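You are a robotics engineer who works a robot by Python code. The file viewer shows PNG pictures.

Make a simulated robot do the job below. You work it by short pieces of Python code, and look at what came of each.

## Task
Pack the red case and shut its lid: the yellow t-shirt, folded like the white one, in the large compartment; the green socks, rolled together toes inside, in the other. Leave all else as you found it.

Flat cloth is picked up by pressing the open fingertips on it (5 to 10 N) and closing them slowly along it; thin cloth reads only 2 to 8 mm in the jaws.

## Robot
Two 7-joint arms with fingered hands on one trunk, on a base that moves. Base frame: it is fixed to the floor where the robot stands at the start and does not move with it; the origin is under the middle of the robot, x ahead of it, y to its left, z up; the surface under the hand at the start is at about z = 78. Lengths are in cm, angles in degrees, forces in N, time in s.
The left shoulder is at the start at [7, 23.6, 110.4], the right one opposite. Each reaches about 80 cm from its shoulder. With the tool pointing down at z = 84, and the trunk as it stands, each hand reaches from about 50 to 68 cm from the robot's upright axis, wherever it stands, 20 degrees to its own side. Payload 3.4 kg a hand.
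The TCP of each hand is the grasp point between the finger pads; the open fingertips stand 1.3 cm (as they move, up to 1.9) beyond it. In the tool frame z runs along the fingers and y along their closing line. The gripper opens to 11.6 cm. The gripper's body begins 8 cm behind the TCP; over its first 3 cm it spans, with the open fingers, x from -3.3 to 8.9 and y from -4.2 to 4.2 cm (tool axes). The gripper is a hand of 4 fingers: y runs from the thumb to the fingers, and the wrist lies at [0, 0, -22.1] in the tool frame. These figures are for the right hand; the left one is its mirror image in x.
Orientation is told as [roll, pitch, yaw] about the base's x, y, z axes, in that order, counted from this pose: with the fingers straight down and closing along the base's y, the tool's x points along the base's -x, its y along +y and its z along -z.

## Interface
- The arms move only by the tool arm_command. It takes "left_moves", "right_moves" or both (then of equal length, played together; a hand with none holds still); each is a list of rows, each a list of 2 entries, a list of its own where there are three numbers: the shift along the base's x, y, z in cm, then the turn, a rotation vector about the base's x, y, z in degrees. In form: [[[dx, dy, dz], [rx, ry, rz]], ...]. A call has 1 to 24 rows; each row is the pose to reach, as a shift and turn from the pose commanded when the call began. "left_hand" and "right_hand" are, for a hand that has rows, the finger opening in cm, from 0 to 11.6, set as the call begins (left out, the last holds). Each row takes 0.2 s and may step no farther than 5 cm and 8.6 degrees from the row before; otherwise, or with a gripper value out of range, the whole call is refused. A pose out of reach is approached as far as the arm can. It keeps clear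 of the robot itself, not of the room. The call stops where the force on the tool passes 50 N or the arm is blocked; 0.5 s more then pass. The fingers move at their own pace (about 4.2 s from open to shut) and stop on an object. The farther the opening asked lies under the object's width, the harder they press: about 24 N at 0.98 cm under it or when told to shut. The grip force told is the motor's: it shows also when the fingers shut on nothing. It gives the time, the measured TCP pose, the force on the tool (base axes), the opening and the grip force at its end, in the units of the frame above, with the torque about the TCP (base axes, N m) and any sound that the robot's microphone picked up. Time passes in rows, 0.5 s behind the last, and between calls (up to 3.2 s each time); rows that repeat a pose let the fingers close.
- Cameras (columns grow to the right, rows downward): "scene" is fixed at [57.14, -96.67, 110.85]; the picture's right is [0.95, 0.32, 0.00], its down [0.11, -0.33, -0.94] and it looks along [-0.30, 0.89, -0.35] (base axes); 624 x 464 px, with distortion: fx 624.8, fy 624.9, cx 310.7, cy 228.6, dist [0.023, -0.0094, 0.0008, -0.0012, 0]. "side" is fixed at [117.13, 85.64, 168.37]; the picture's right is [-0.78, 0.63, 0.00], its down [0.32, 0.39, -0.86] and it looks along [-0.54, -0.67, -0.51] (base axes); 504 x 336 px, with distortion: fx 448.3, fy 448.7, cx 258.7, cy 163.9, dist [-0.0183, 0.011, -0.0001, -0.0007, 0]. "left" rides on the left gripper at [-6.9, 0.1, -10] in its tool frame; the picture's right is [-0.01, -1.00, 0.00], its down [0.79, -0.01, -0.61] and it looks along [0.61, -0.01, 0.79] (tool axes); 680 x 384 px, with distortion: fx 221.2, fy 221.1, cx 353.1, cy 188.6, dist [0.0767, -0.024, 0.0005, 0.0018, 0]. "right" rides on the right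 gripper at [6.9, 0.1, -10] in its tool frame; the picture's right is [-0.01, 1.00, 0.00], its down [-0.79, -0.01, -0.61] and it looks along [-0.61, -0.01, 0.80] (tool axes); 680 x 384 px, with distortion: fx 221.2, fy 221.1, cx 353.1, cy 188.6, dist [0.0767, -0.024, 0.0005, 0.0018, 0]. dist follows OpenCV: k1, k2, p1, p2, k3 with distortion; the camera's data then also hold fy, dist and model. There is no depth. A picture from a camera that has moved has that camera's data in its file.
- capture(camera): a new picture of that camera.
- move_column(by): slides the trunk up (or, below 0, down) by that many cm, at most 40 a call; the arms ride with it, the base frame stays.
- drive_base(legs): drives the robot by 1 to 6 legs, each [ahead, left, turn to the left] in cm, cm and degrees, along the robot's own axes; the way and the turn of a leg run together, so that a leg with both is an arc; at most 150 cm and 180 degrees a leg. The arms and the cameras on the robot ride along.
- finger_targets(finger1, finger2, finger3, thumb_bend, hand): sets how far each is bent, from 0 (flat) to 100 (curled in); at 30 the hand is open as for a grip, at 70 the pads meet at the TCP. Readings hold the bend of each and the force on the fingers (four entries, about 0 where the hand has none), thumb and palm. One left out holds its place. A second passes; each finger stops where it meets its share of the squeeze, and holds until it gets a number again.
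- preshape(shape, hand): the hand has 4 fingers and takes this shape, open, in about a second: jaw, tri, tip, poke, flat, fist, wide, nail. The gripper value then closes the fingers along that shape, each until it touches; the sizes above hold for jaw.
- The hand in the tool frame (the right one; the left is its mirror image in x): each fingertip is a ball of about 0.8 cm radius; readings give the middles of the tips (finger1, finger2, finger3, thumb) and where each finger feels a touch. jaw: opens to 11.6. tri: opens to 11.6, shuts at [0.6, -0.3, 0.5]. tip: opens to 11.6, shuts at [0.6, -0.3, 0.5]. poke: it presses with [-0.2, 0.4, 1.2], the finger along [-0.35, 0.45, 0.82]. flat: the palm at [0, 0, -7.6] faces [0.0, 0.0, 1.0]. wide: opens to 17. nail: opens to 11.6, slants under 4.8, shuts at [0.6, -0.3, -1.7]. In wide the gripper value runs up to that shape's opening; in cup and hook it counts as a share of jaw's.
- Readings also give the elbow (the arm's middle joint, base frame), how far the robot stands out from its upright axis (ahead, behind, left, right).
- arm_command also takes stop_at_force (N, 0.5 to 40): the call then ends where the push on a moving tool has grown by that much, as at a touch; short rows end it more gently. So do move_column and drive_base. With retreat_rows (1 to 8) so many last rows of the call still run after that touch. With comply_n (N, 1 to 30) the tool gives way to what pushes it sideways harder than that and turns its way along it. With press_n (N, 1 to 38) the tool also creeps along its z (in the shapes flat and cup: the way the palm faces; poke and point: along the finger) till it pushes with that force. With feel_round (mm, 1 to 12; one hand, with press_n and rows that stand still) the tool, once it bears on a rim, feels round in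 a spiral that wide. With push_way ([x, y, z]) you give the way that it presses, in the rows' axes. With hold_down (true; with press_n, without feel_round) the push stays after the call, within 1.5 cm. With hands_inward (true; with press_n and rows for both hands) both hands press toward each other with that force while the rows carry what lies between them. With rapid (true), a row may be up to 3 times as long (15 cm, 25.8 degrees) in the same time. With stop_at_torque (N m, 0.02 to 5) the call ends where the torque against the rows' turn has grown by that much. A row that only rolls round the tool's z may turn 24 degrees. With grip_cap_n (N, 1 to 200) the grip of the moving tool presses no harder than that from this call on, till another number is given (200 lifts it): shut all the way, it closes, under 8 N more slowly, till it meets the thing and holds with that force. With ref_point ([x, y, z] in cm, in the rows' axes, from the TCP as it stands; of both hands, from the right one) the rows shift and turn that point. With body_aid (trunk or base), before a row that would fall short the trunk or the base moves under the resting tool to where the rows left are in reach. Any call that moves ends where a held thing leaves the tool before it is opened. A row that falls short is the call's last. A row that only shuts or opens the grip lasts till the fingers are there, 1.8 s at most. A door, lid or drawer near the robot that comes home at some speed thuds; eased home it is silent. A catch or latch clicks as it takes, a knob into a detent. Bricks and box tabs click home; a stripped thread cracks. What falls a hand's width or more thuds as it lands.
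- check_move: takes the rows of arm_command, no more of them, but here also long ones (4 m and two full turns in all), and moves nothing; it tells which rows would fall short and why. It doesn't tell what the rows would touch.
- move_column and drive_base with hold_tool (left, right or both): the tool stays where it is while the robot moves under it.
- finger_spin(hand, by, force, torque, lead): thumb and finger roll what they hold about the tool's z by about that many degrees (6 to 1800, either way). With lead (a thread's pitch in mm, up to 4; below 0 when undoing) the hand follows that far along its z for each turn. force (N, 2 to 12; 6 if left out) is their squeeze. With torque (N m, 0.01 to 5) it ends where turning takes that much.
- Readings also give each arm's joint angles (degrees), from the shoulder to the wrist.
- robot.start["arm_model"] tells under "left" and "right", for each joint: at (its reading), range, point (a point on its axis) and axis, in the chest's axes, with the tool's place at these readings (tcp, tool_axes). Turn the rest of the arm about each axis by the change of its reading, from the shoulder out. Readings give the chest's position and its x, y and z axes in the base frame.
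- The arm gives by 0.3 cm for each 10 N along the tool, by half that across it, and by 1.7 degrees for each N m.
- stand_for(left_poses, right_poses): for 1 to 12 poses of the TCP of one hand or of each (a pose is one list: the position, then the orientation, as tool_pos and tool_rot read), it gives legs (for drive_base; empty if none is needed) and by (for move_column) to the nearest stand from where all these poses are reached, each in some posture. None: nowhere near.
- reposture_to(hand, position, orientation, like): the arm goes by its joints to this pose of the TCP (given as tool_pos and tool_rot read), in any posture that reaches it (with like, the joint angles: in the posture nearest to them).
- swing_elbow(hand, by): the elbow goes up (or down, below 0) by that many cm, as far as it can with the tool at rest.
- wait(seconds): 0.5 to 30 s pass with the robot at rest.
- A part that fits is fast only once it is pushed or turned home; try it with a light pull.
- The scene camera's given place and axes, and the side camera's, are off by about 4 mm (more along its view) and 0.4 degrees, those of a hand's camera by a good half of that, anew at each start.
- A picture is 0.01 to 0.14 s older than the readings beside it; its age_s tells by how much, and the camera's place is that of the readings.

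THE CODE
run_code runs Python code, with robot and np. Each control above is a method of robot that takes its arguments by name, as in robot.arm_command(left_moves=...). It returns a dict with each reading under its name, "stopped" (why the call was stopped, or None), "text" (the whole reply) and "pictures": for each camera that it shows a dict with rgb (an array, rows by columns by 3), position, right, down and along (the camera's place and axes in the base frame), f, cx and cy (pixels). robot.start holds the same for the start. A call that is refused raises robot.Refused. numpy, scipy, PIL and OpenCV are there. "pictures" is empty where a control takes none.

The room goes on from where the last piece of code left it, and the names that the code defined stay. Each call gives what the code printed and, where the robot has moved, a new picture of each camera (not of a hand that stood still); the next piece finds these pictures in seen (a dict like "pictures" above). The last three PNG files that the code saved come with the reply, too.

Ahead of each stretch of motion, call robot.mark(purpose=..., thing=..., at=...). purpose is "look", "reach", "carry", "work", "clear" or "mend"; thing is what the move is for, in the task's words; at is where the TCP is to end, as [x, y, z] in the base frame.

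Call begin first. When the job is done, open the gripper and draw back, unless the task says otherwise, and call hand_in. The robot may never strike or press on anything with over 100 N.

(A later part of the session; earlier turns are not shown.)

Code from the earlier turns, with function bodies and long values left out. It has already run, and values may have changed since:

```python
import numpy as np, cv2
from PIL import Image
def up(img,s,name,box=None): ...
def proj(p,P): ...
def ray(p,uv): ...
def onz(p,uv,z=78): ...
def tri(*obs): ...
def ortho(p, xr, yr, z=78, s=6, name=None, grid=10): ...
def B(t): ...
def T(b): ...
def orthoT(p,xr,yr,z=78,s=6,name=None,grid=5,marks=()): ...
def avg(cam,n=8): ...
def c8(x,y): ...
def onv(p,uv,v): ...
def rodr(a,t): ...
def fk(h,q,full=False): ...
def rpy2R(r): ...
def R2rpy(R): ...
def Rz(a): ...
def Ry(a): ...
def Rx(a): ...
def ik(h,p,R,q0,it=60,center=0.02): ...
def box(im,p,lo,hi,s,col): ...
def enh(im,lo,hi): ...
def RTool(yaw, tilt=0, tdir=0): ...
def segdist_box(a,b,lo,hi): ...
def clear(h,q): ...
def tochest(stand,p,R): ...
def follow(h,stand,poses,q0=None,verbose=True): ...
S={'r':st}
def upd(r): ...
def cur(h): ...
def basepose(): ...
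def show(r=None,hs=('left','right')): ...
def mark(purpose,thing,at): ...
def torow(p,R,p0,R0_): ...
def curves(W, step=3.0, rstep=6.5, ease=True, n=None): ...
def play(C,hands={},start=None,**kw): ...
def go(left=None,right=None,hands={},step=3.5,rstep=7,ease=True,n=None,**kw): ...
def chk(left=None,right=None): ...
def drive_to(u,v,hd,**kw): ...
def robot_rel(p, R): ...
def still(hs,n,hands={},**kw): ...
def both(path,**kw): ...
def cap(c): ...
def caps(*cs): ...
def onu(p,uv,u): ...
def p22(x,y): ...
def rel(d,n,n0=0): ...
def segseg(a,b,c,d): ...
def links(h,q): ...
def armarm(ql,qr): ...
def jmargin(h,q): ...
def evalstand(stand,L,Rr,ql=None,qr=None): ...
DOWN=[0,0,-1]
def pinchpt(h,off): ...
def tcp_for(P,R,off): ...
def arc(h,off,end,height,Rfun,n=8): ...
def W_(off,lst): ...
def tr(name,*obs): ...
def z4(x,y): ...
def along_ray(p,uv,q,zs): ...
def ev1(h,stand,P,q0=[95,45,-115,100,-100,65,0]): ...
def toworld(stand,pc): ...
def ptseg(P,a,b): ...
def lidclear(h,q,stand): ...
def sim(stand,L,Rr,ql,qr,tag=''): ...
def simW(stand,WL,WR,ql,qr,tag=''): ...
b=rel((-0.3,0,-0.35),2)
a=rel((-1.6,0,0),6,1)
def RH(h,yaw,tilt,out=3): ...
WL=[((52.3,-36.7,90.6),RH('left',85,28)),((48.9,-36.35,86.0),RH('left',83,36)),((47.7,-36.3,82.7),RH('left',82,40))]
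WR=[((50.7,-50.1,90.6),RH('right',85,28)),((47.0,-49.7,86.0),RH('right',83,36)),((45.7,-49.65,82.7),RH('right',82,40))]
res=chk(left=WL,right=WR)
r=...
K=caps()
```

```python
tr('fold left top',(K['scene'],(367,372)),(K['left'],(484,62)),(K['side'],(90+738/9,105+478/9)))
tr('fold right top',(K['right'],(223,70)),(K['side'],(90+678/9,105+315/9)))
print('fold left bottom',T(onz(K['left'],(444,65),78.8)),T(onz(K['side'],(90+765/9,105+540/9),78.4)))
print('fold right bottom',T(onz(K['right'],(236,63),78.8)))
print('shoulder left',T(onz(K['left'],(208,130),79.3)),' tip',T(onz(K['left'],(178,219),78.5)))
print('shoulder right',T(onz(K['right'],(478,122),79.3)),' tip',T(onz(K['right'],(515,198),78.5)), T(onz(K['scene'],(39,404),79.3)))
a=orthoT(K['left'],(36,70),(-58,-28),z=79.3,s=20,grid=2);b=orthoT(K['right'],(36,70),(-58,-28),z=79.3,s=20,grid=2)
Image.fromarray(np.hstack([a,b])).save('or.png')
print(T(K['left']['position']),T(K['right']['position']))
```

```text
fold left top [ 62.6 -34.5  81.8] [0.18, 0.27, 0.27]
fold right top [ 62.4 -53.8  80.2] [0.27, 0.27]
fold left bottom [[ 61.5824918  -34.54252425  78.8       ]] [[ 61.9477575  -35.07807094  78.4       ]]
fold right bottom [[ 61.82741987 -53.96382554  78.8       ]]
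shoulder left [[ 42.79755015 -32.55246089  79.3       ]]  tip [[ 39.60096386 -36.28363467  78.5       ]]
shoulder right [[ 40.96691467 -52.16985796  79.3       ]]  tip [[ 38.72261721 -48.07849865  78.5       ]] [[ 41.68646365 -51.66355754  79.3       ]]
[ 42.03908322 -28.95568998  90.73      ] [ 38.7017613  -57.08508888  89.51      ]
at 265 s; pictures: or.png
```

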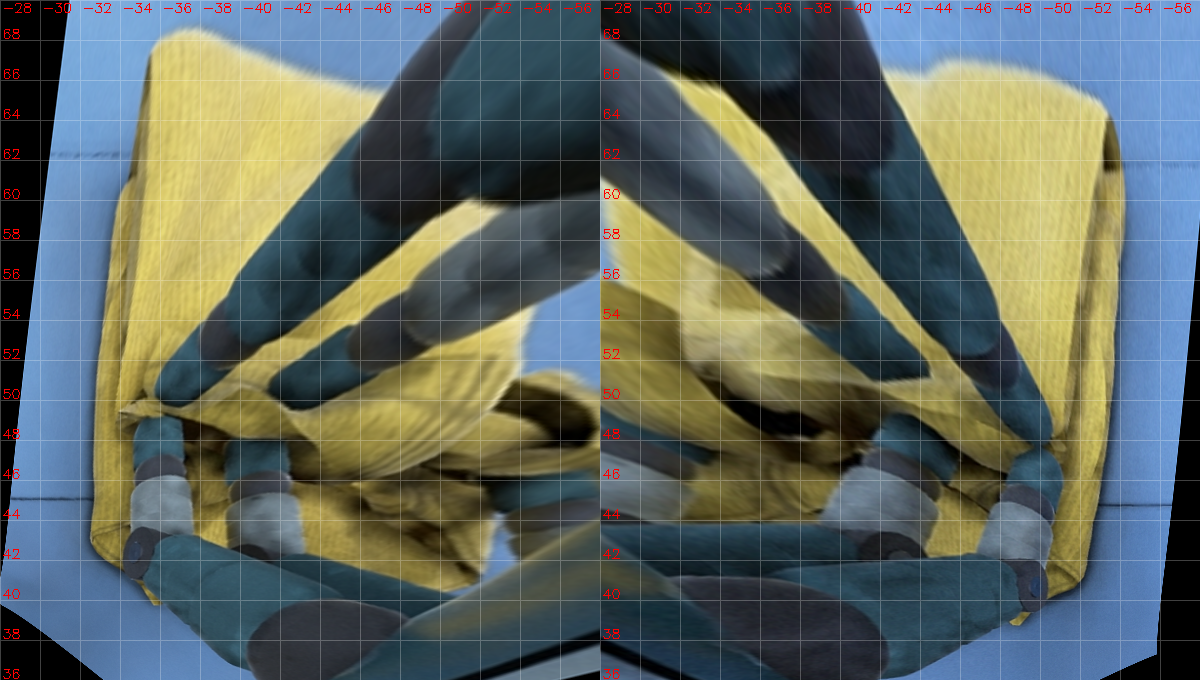

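```python
pl,Rl0=cur('left');pr,Rr0=cur('right')
WL=[(pl,Rl0),(pl-1.5*Rl0[:,2]+[0,0,2.5],RH('left',83,36)),((54,-37,89.5),RH('left',87,16)),((61.4,-37.6,86.5),RH('left',90,0))]
WR=[(pr,Rr0),(pr-1.5*Rr0[:,2]+[0,0,2.5],RH('right',83,36)),((53,-50.4,89.5),RH('right',87,16)),((61.3,-50.9,86.5),RH('right',90,0))]
res=chk(left=WL[1:],right=WR[1:])
C=curves({'left':[(np.array(p,float),R) for p,R in WL],'right':[(np.array(p,float),R) for p,R in WR]},2.8,7)
for h,w in (('left',WL),('right',WR)): C[h]=[(np.array(w[0][0],float)+[0,0,0.15*(i+1)],w[0][1]) for i in range(3)]+[(p+[0,0,0.45*(i<3)],R) for i,(p,R) in enumerate(C[h])]
if 'every row' in res['text']:
    mark('reach','fold end of the yellow t-shirt',WR[-1][0])
    r=play(C,hands={'left':3.8,'right':3.8});show()
K=caps()
up(K['side']['rgb'],9,'side.png',(110,80,260,180))
a=orthoT(K['left'],(36,70),(-58,-28),z=80.5,s=20,grid=2);b=orthoT(K['right'],(36,70),(-58,-28),z=80.5,s=20,grid=2)
Image.fromarray(np.hstack([a,b])).save('or.png')
up(K['scene']['rgb'],2,'scene.png')
```

```text
every row is in reach
left fingertips at the last pose, as now bent (base frame): [[44.7, -53.8, 85.9], [43.6, -57.5, 86.3], [45.3, -58.1, 86.4], [46.2, -54.4, 85.9]]
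right fingertips at the last pose, as now bent (base frame): [[38.8, -69.8, 85.8], [40.6, -66.4, 86.0], [42.2, -67.0, 85.9], [40.4, -70.2, 85.9]]
t 271.3 stopped None base [ 12.4 -42.6  -0.3 117.8]
  left [ 61.41 -37.64  86.46] rpy [ 0.   3.  90.2] F [ 0.6 -1.2  1.4] w 3.9 g 0.0 ff [0.0, 0.1, 0.0, 0.0, 0.1, 0.0] q [  85   23 -100   86  -92   76   64] el [ 45. -11. 115.]
  right [ 61.26 -50.89  86.45] rpy [-0.1 -3.  89.9] F [-0.8  5.1  2.5] w 3.94 g 0.1 ff [0.1, 0.0, 0.1, 0.1, 0.0, 0.0] q [  87   28 -102   90  -92   74   62] el [ 45. -77. 116.]
at 271 s; pictures: scene, right, left, side, side.png, or.png, scene.png
```

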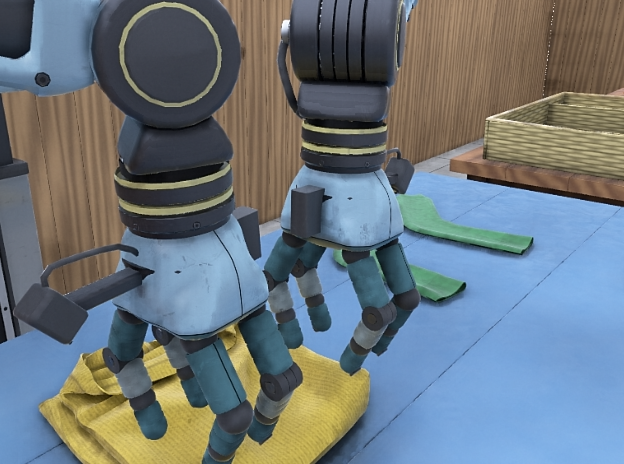

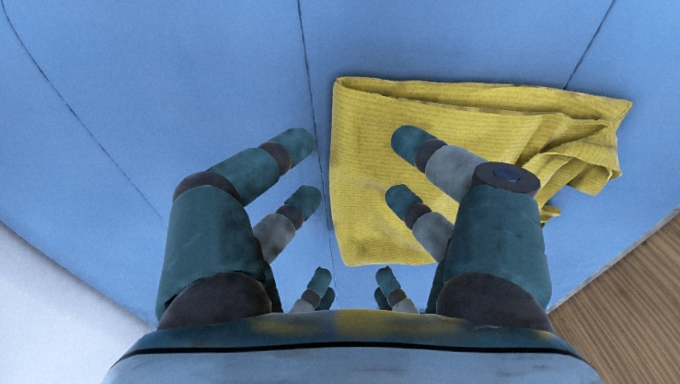

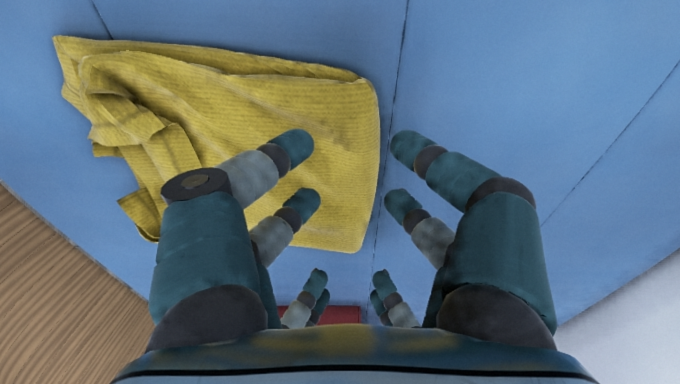

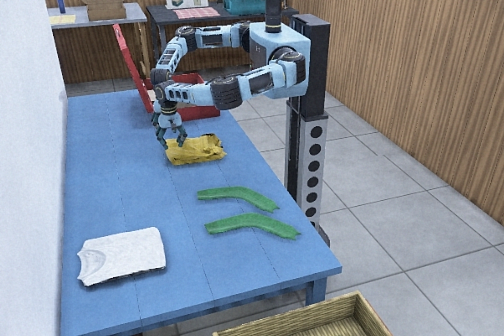

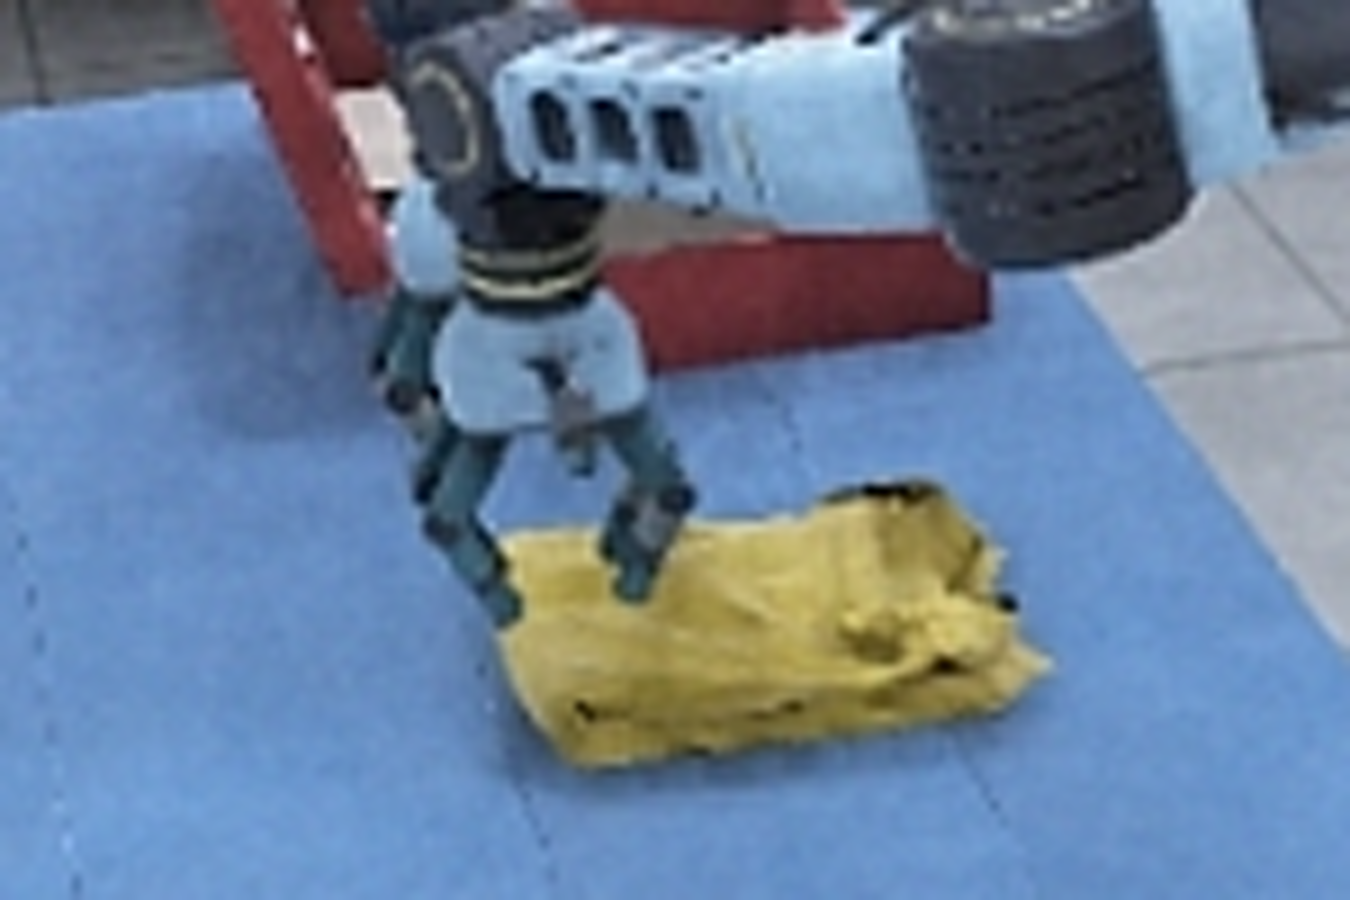

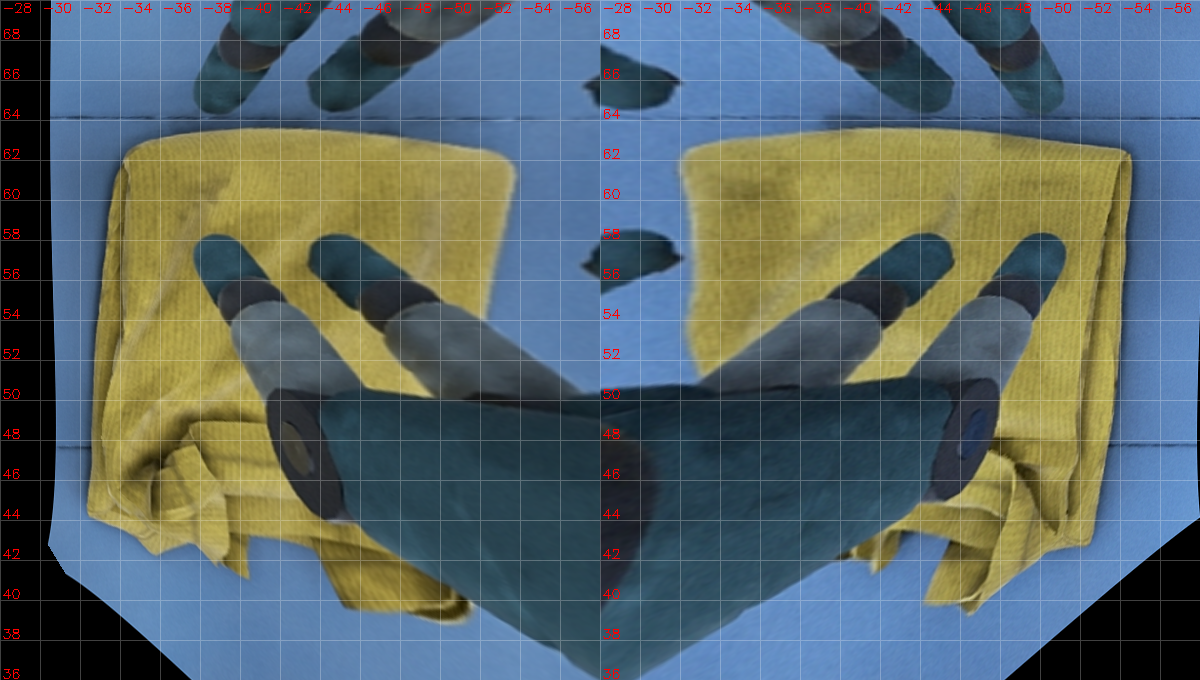

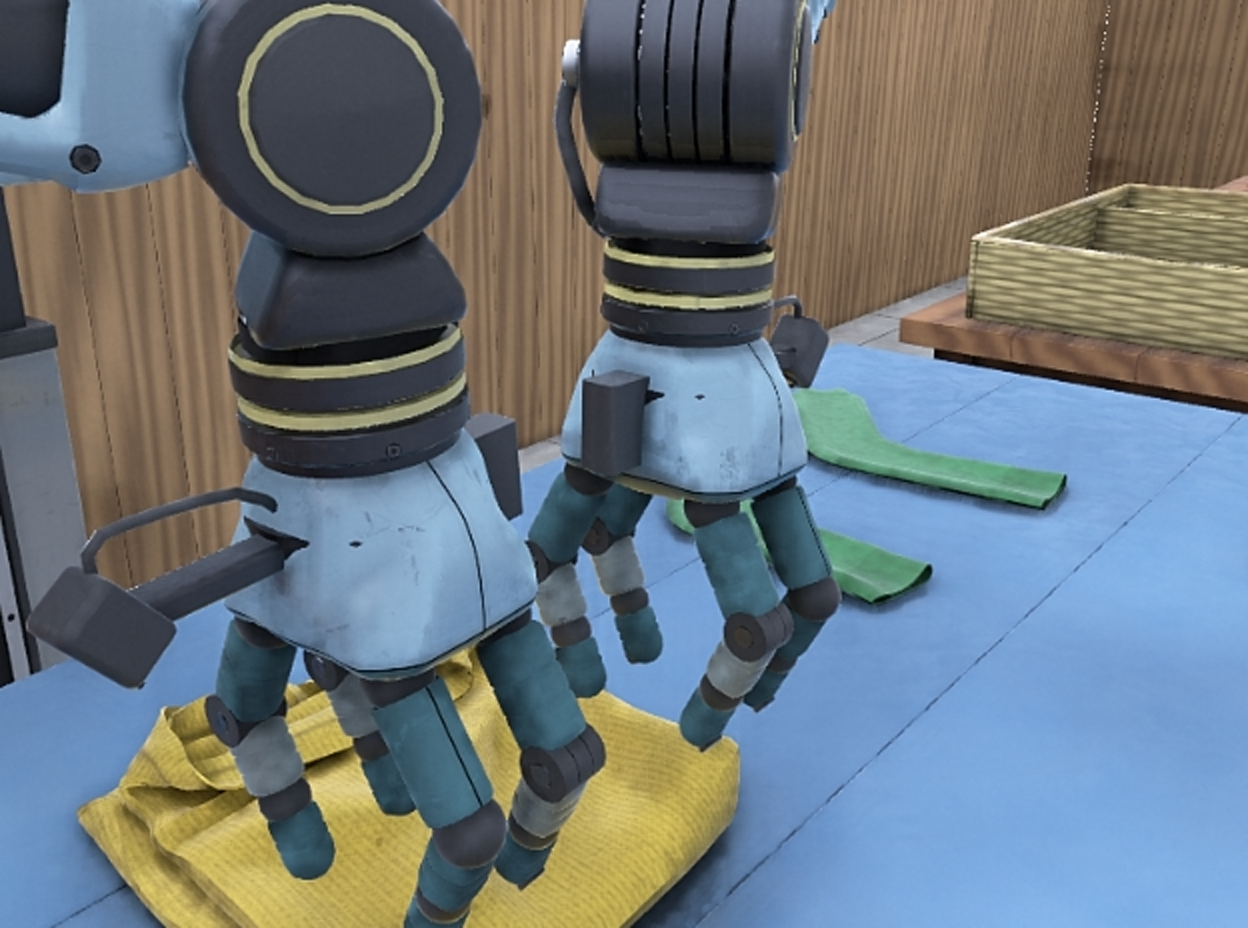

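```python
WL=[((61.7,-37.6,80.6),RH('left',90,0))];WR=[((61.4,-50.9,80.6),RH('right',88,0))]
mark('reach','fold end of the yellow t-shirt',(60,-50.9,79.9))
r=go(left=WL,right=WR,hands={'left':4.2,'right':4.2},n=5,stop_at_force=10);show()
a=rel((0,0,-0.3),2)
r=upd(robot.arm_command(left_moves=a+[a[-1]]*4,right_moves=a+[a[-1]]*4,press_n=8,push_way=DOWN));show()
K=caps()
Image.fromarray(np.hstack([cv2.resize(K[h]['rgb'][60:330,230:480],None,fx=3,fy=3,interpolation=cv2.INTER_CUBIC) for h in ('left','right')])).save('hands.png')
```

```text
t 274.4 stopped None base [ 12.4 -42.6  -0.3 117.8]
  left [ 61.72 -37.55  80.66] rpy [ 0.   2.9 90.2] F [ 0.6 -0.1  0.8] w 4.25 g 0.0 ff [0.0, 0.0, 0.0, 0.1, 0.0, 0.0] q [  79   21 -102   80  -96   70   62] el [ 45. -12. 112.]
  right [ 61.44 -50.9   80.63] rpy [-0.  -2.5 88.3] F [-0.4 -0.3  0.8] w 4.3 g 0.1 ff [0.0, 0.1, 0.0, 0.1, 0.1, 0.1] q [  81   25 -105   84  -95   69   62] el [ 45. -75. 113.]
t 275.9 stopped None base [ 12.4 -42.6  -0.3 117.8]
  left [ 61.68 -37.55  80.15] rpy [ 0.2  2.8 90.2] F [0.9 0.  6. ] w 4.22 g 0.0 ff [0.0, 0.1, 0.0, 0.0, 0.1, 0.0] q [  79   20 -102   79  -96   70   61] el [ 45. -13. 112.]
  right [ 61.39 -50.92  80.02] rpy [-0.1 -2.9 88.3] F [ 0.  -0.6  7. ] w 4.32 g 0.1 ff [0.1, 0.0, 0.1, 0.0, 0.0, 0.1] q [  80   25 -105   83  -96   68   62] el [ 45. -75. 113.]
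at 276 s; pictures: scene, right, left, side, hands.png
```

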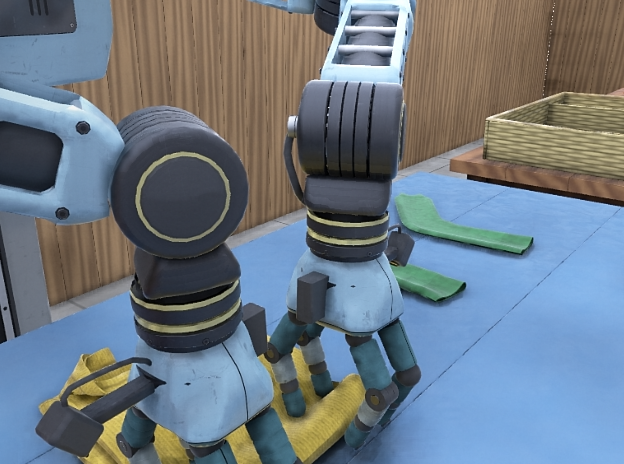

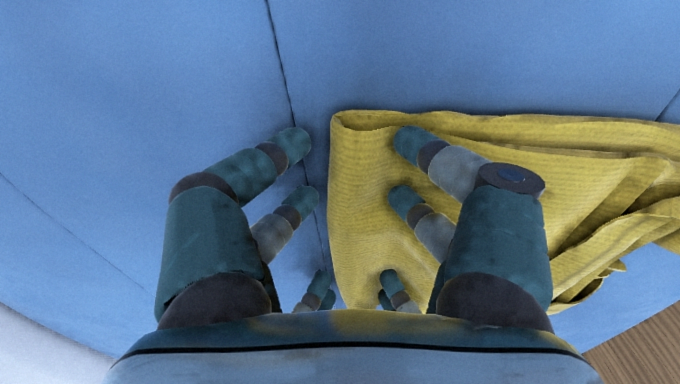

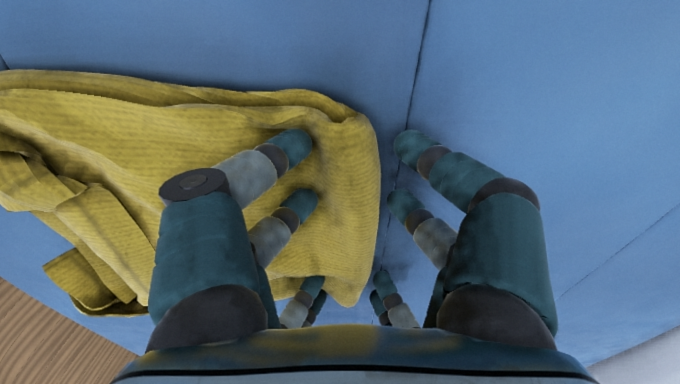

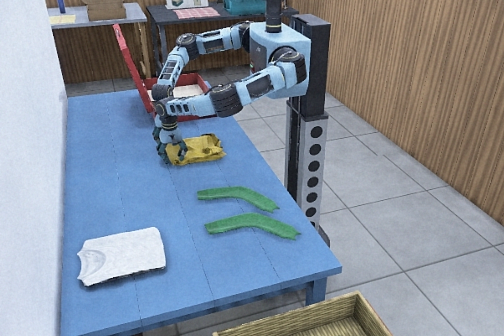

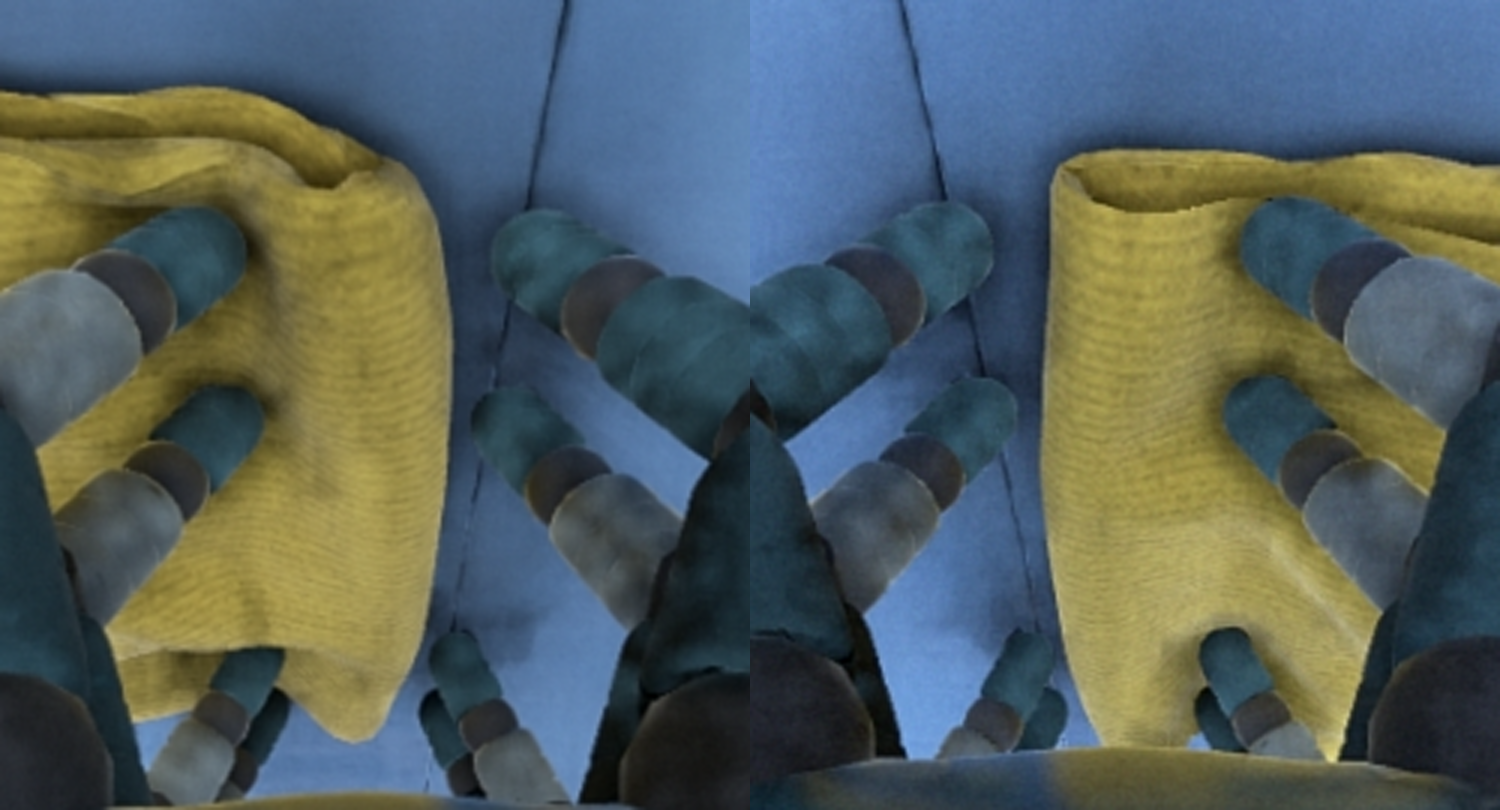

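```python
rv=B(np.array([0,5.0,0]))
rows=[]
for i,(du,f) in enumerate([(0,0.5),(-0.1,1),(-0.4,1),(-0.8,1),(-1.1,1),(-1.3,1),(-1.3,1),(-1.3,1)]):
    rows.append([B(np.array([du,0,-0.25*f])).round(3).tolist(),(rv*f).round(3).tolist()])
r=upd(robot.arm_command(left_moves=rows,right_moves=rows,left_hand=0.0,right_hand=0.0,press_n=7,push_way=DOWN));show()
K=caps()
Image.fromarray(np.hstack([cv2.resize(K[h]['rgb'][60:330,230:480],None,fx=3,fy=3,interpolation=cv2.INTER_CUBIC) for h in ('left','right')])).save('hands.png')
```

```text
t 278.1 stopped None base [ 12.4 -42.6  -0.3 117.8]
  left [ 60.53 -37.56  79.93] rpy [ 5.2  3.  90. ] F [ 3.1 -0.6  8.3] w 0.17 g 12.2 ff [0.1, 0.0, 0.1, 0.1, 0.0, 0.0] q [  78   19 -101   77  -92   73   58] el [ 45. -13. 112.]
  right [ 60.19 -50.91  79.81] rpy [ 5.  -2.7 88. ] F [2.4 0.3 6.9] w 0.35 g 12.9 ff [0.0, 0.0, 0.1, 0.0, 0.1, 0.1] q [  79   24 -104   81  -91   71   59] el [ 45. -75. 112.]
at 278 s; pictures: scene, right, left, side, hands.png
```

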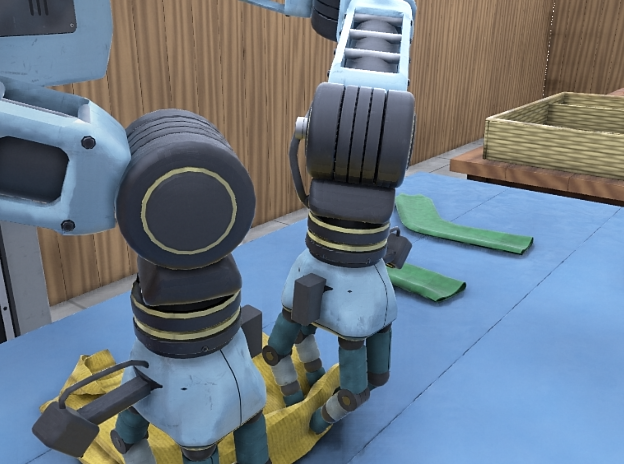

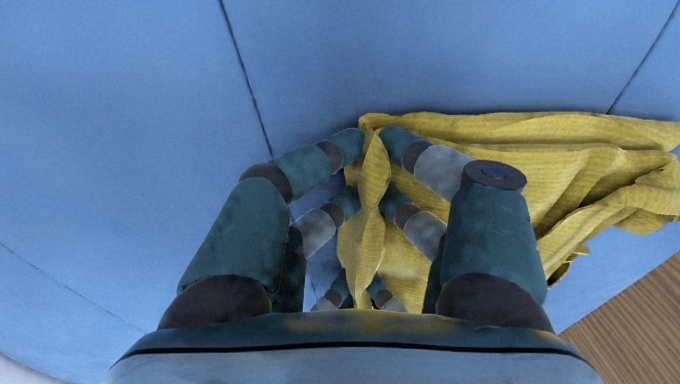

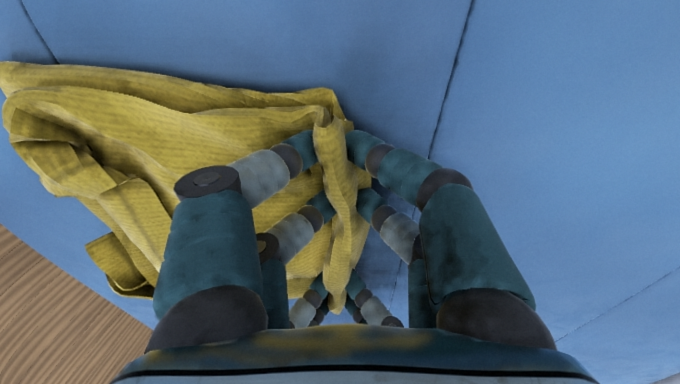

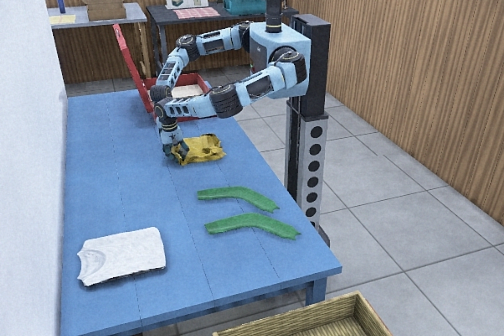

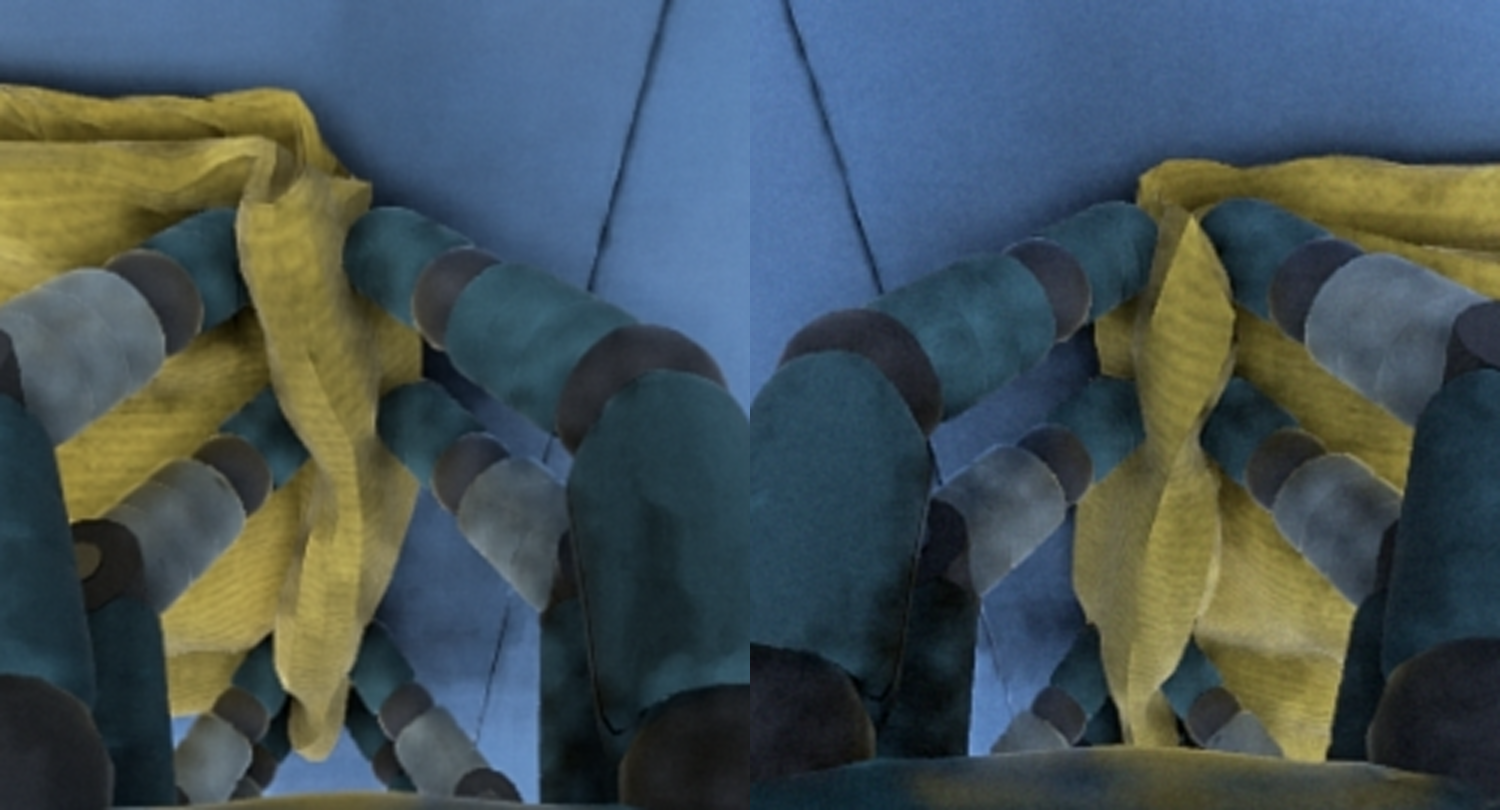

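```python
print(S['r']['text'])
print([k for k in S['r'].keys()])
```

```text
t: 278.1
left_tool_pos: [44.42, -55.69, 79.93]
left_tool_rot: [5.2, 3.0, 70.4]
left_contact_force: [2.7, -1.6, 8.3]
left_mean force: [2.03, -1.05, 7.33]
left_wrist_torque: [0.09, 0.18, -0.03]
left_gripper_width: 0.17
left_grasp_force: 12.2
left_shape: jaw
left_bend: [59.0, 64.0, 68.0, 70.0]
left_finger forces: [0.1, 0.0, 0.1, 0.1, 0.0, 0.0]
left_fingertips: [[-1.92, 2.45, 0.39], [1.97, 1.52, 0.52], [1.89, -1.0, 0.69], [-1.91, -0.5, 0.59]]
left_joint angles: [77.8, 19.4, -101.3, 76.7, -92.0, 72.7, 57.9]
left_elbow: [38.4, -27.4, 111.6]
right_tool_pos: [39.62, -68.15, 79.81]
right_tool_rot: [5.0, -2.7, 68.4]
right_contact_force: [2.4, -0.5, 6.9]
right_mean force: [2.36, -0.61, 6.45]
right_wrist_torque: [0.07, 0.13, 0.0]
right_gripper_width: 0.35
right_grasp_force: 12.9
right_shape: jaw
right_bend: [60.0, 59.0, 71.0, 70.0]
right_finger forces: [0.0, 0.0, 0.1, 0.0, 0.1, 0.1]
right_fingertips: [[1.88, 2.35, 0.39], [-1.93, 2.39, 0.4], [-1.95, -0.42, 0.57], [1.81, -0.4, 0.52]]
right_joint angles: [79.4, 23.9, -103.7, 80.8, -91.3, 70.9, 59.1]
right_elbow: [17.0, -85.7, 112.3]
left joints allow a turn about the tool's z of: [230.0, -110.0]
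right joints allow a turn about the tool's z of: [110.0, -230.0]
trunk travel left (down, up): [-68.4, 25.6]
robot x, y, heading: [-2.64, -44.28, -19.9]
stands out: [55.0, 26.0, 37.0, 39.0]
chest position: [-2.54, -44.58, 117.77]
chest axes: [[0.9412, -0.3378, -0.0025], [0.3378, 0.9412, 0.0001], [0.0023, -0.0009, 1.0]]
['stopped', 'text', 't', 'left_tool_pos', 'left_tool_rot', 'left_contact_force', 'left_mean force', 'left_wrist_torque', 'left_gripper_width', 'left_grasp_force', 'left_shape', 'left_bend', 'left_finger forces', 'left_fingertips', 'left_joint angles', 'left_elbow', 'right_tool_pos', 'right_tool_rot', 'right_contact_force', 'right_mean force', 'right_wrist_torque', 'right_gripper_width', 'right_grasp_force', 'right_shape', 'right_bend', 'right_finger forces', 'right_fingertips', 'right_joint angles', 'right_elbow', "left joints allow a turn about the tool's z of", "right joints allow a turn about the tool's z of", 'trunk travel left (down, up)', 'robot x, y, heading', 'stands out', 'chest position', 'chest axes', 'pictures']
at 278 s; pictures: none, as the robot has not moved
```

```python
WL=[((60,-37.5,81.5),RH('left',90,-4)),((57.5,-37.4,89),RH('left',90,0)),((54,-37.2,98),RH('left',90,5)),((53,-37.1,108),RH('left',90,10))]
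WR=[((59.7,-50.85,81.5),RH('right',88,-4)),((57.2,-50.75,89),RH('right',88,0)),((53.8,-50.6,98),RH('right',89,5)),((52.9,-50.5,108),RH('right',90,10))]
r=S['r'];simW(basepose(),[cur('left')]+WL,[cur('right')]+WR,np.array(r['left_joint angles']),np.array(r['right_joint angles']))
res=chk(left=WL,right=WR)
if 'every row' in res['text']:
    mark('carry','yellow t-shirt',(59,-112,108))
    r=go(left=WL,right=WR,step=2.2);show()
K=caps()
up(K['side']['rgb'],9,'side.png',(110,70,260,180))
Image.fromarray(np.vstack([cv2.resize(K[h]['rgb'],None,fx=1.6,fy=1.6,interpolation=cv2.INTER_CUBIC) for h in ('left','right')])).save('hands.png')
up(K['scene']['rgb'],2,'scene.png')
```

```text
err 0.0 0.0 chest 14.5 14.5 armarm 3.7 lid 14.5 33.1 q [120  33 -98 114 -73  83  80] [120  38 -98 117 -73  83  77]
every row is in reach
left fingertips at the last pose, as now bent (base frame): [[36.4, -50.3, 106.9], [35.6, -54.1, 107.1], [37.5, -54.8, 107.4], [38.2, -51.1, 107.2]]
right fingertips at the last pose, as now bent (base frame): [[30.5, -66.4, 107.0], [31.8, -62.8, 107.2], [33.6, -63.5, 107.4], [32.3, -67.0, 107.3]]
t 282.4 stopped None base [ 12.4 -42.6  -0.3 117.8]
  left [ 52.88 -37.08 107.69] rpy [-10.1   2.9  89.6] F [ 0.7  0.  -0.7] w 0.16 g 24.1 ff [0.1, 0.0, 0.1, 0.1, 0.0, 0.0] q [106  34 -85 116 -81  93  82] el [ 43.  -6. 125.]
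  right [ 52.83 -50.47 107.75] rpy [-9.9 -3.1 90.2] F [ 0.1  0.8 -0.6] w 0.23 g 23.8 ff [0.0, 0.0, 0.0, 0.0, 0.0, 0.0] q [108  38 -87 117 -80  92  80] el [ 41. -81. 125.]
at 282 s; pictures: scene, right, left, side, side.png, hands.png, scene.png
```

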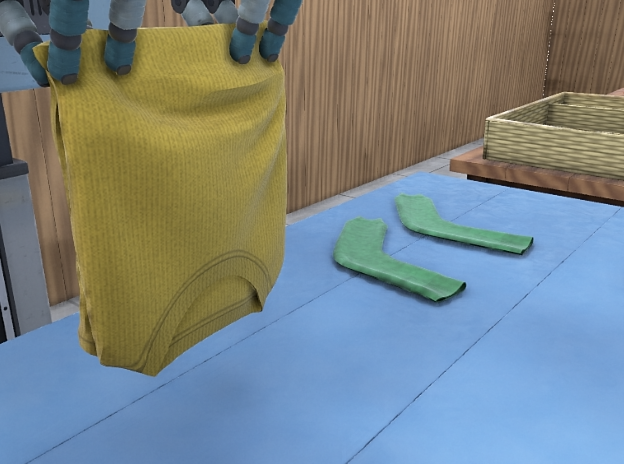

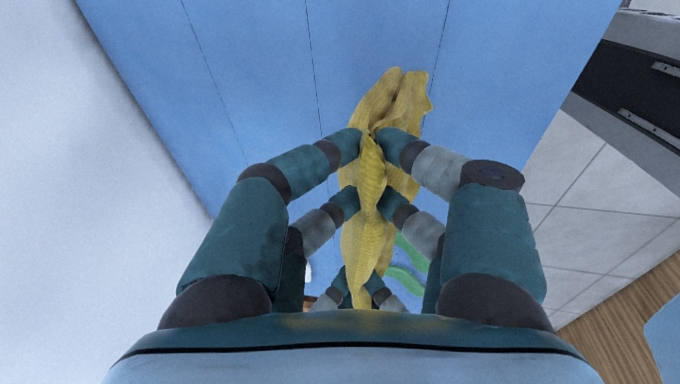

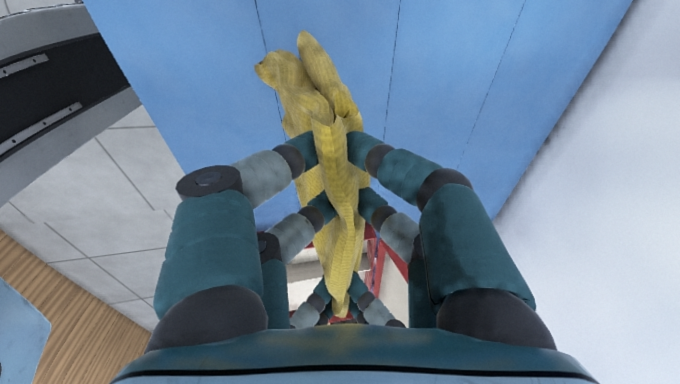

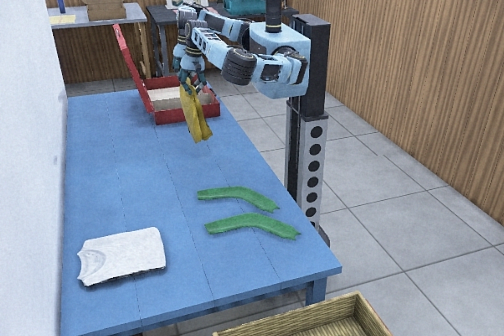

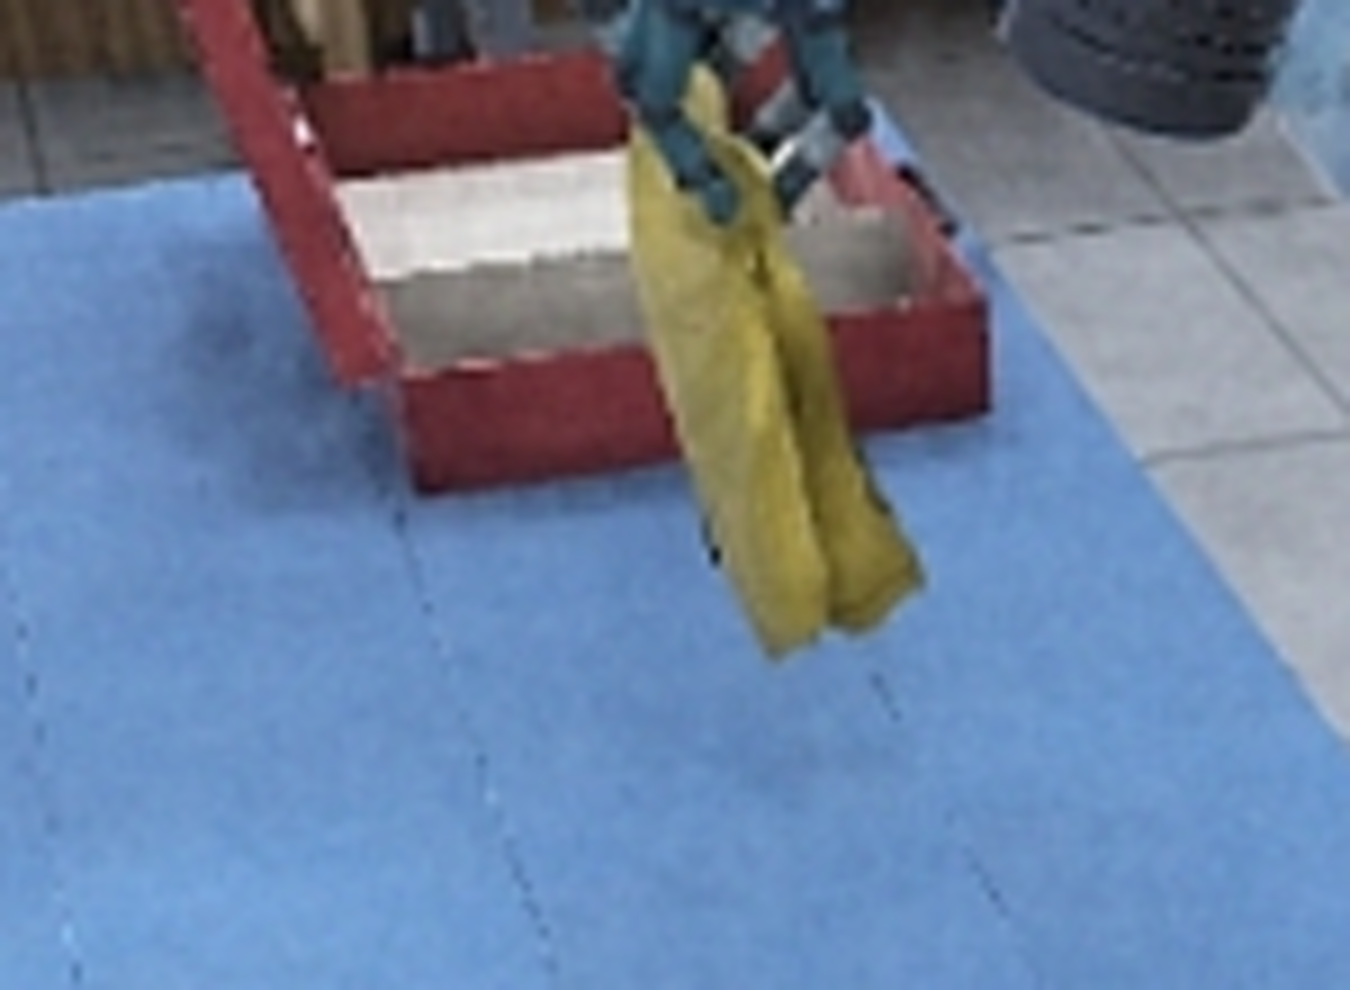

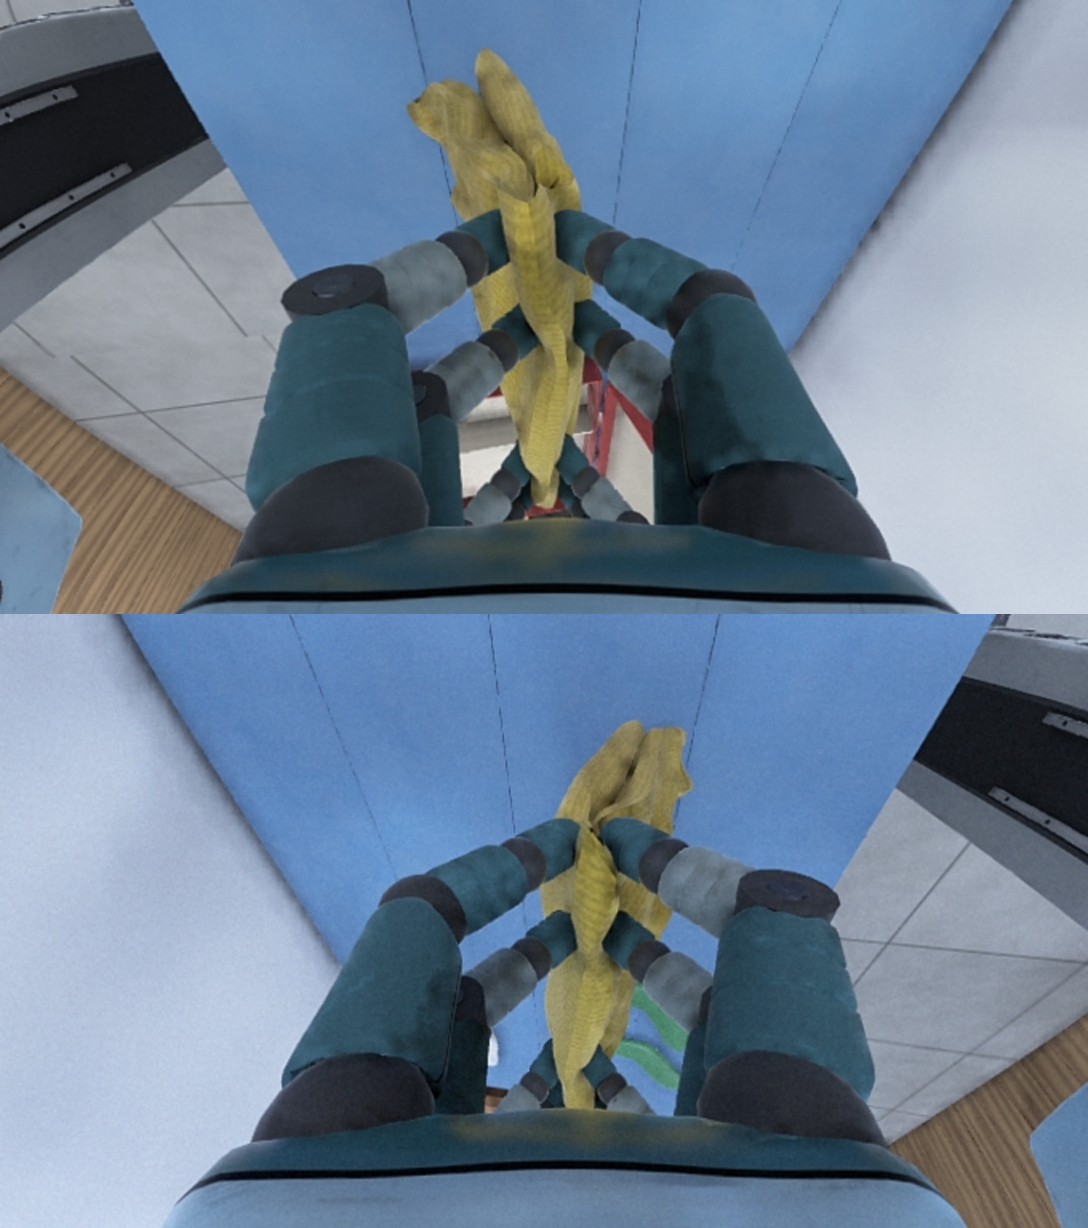

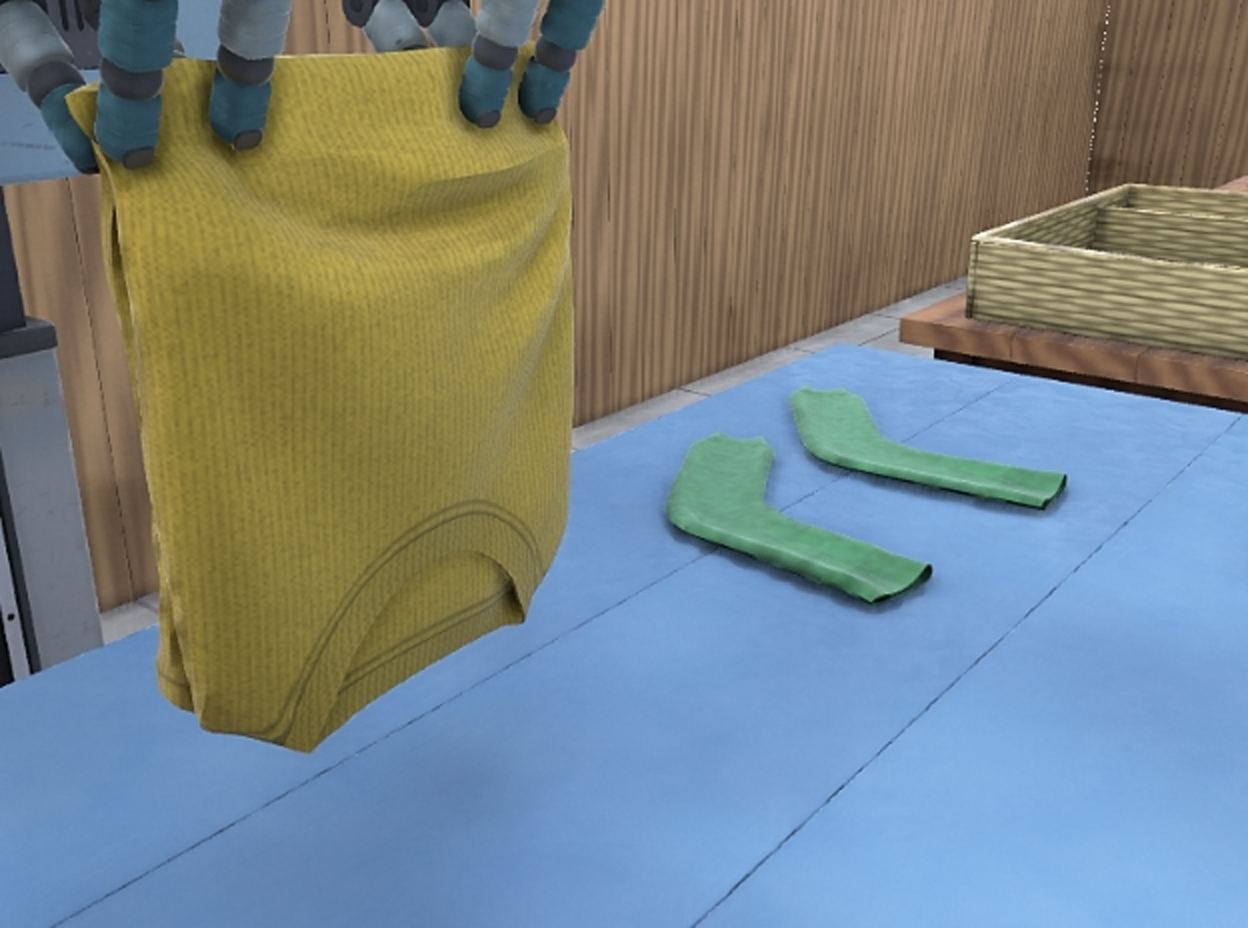

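```python
print('tip R',onv(K['scene'],(155,376),-48.5).round(1),'tip L',onv(K['scene'],(261,312),-37.5).round(1))
print('shoulder R',onv(K['scene'],(101,364),-53).round(1),'hem R',onv(K['scene'],(82,349),-53).round(1))
print('side tipL',onv(K['side'],(110+778/9,70+660/9),-37.5).round(1),'hem L',onv(K['side'],(110+850/9,70+635/9),-35).round(1),onv(K['side'],(110+925/9,70+585/9),-36).round(1))
print('rib top',onv(K['scene'],(35,47),-53.3).round(1),onv(K['scene'],(170,27),-44).round(1))
for nm,uv,z in [('LF bottom',(990,410),78.2),('LH bottom',(418,493),78.2),('LF top',(988,292),85),('LH top',(403,375),85),('div far',(375,283),84.5),('div near',(905,207),84.5),('right wall bottom far',(335,185),78.8),('right wall top far',(300,90),85)]:
    print(nm,T(onz(K['side'],(110+uv[0]/9,70+uv[1]/9),z)).round(1))
```

```text
tip R [ 53.4 -48.5  85.1] tip L [ 53.6 -37.5  85.8]
shoulder R [ 54.1 -53.   88.7] hem R [ 52. -53.  89.]
side tipL [ 52.3 -37.5  85.2] hem L [ 49.5 -35.   87.2] [ 45.8 -36.   88.5]
rib top [ 52.3 -53.3 108.2] [ 52.5 -44.  109. ]
LF bottom [[ 32.6 -75.4  78.2]]
LH bottom [[ 63.4 -75.2  78.2]]
LF top [[ 32.4 -75.5  85. ]]
LH top [[ 63.4 -74.9  85. ]]
div far [[ 63.  -89.   84.5]]
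div near [[ 33.3 -90.2  84.5]]
right wall bottom far [[  61.9 -119.7   78.8]]
right wall top far [[  63.2 -119.7   85. ]]
at 282 s; pictures: none, as the robot has not moved
```

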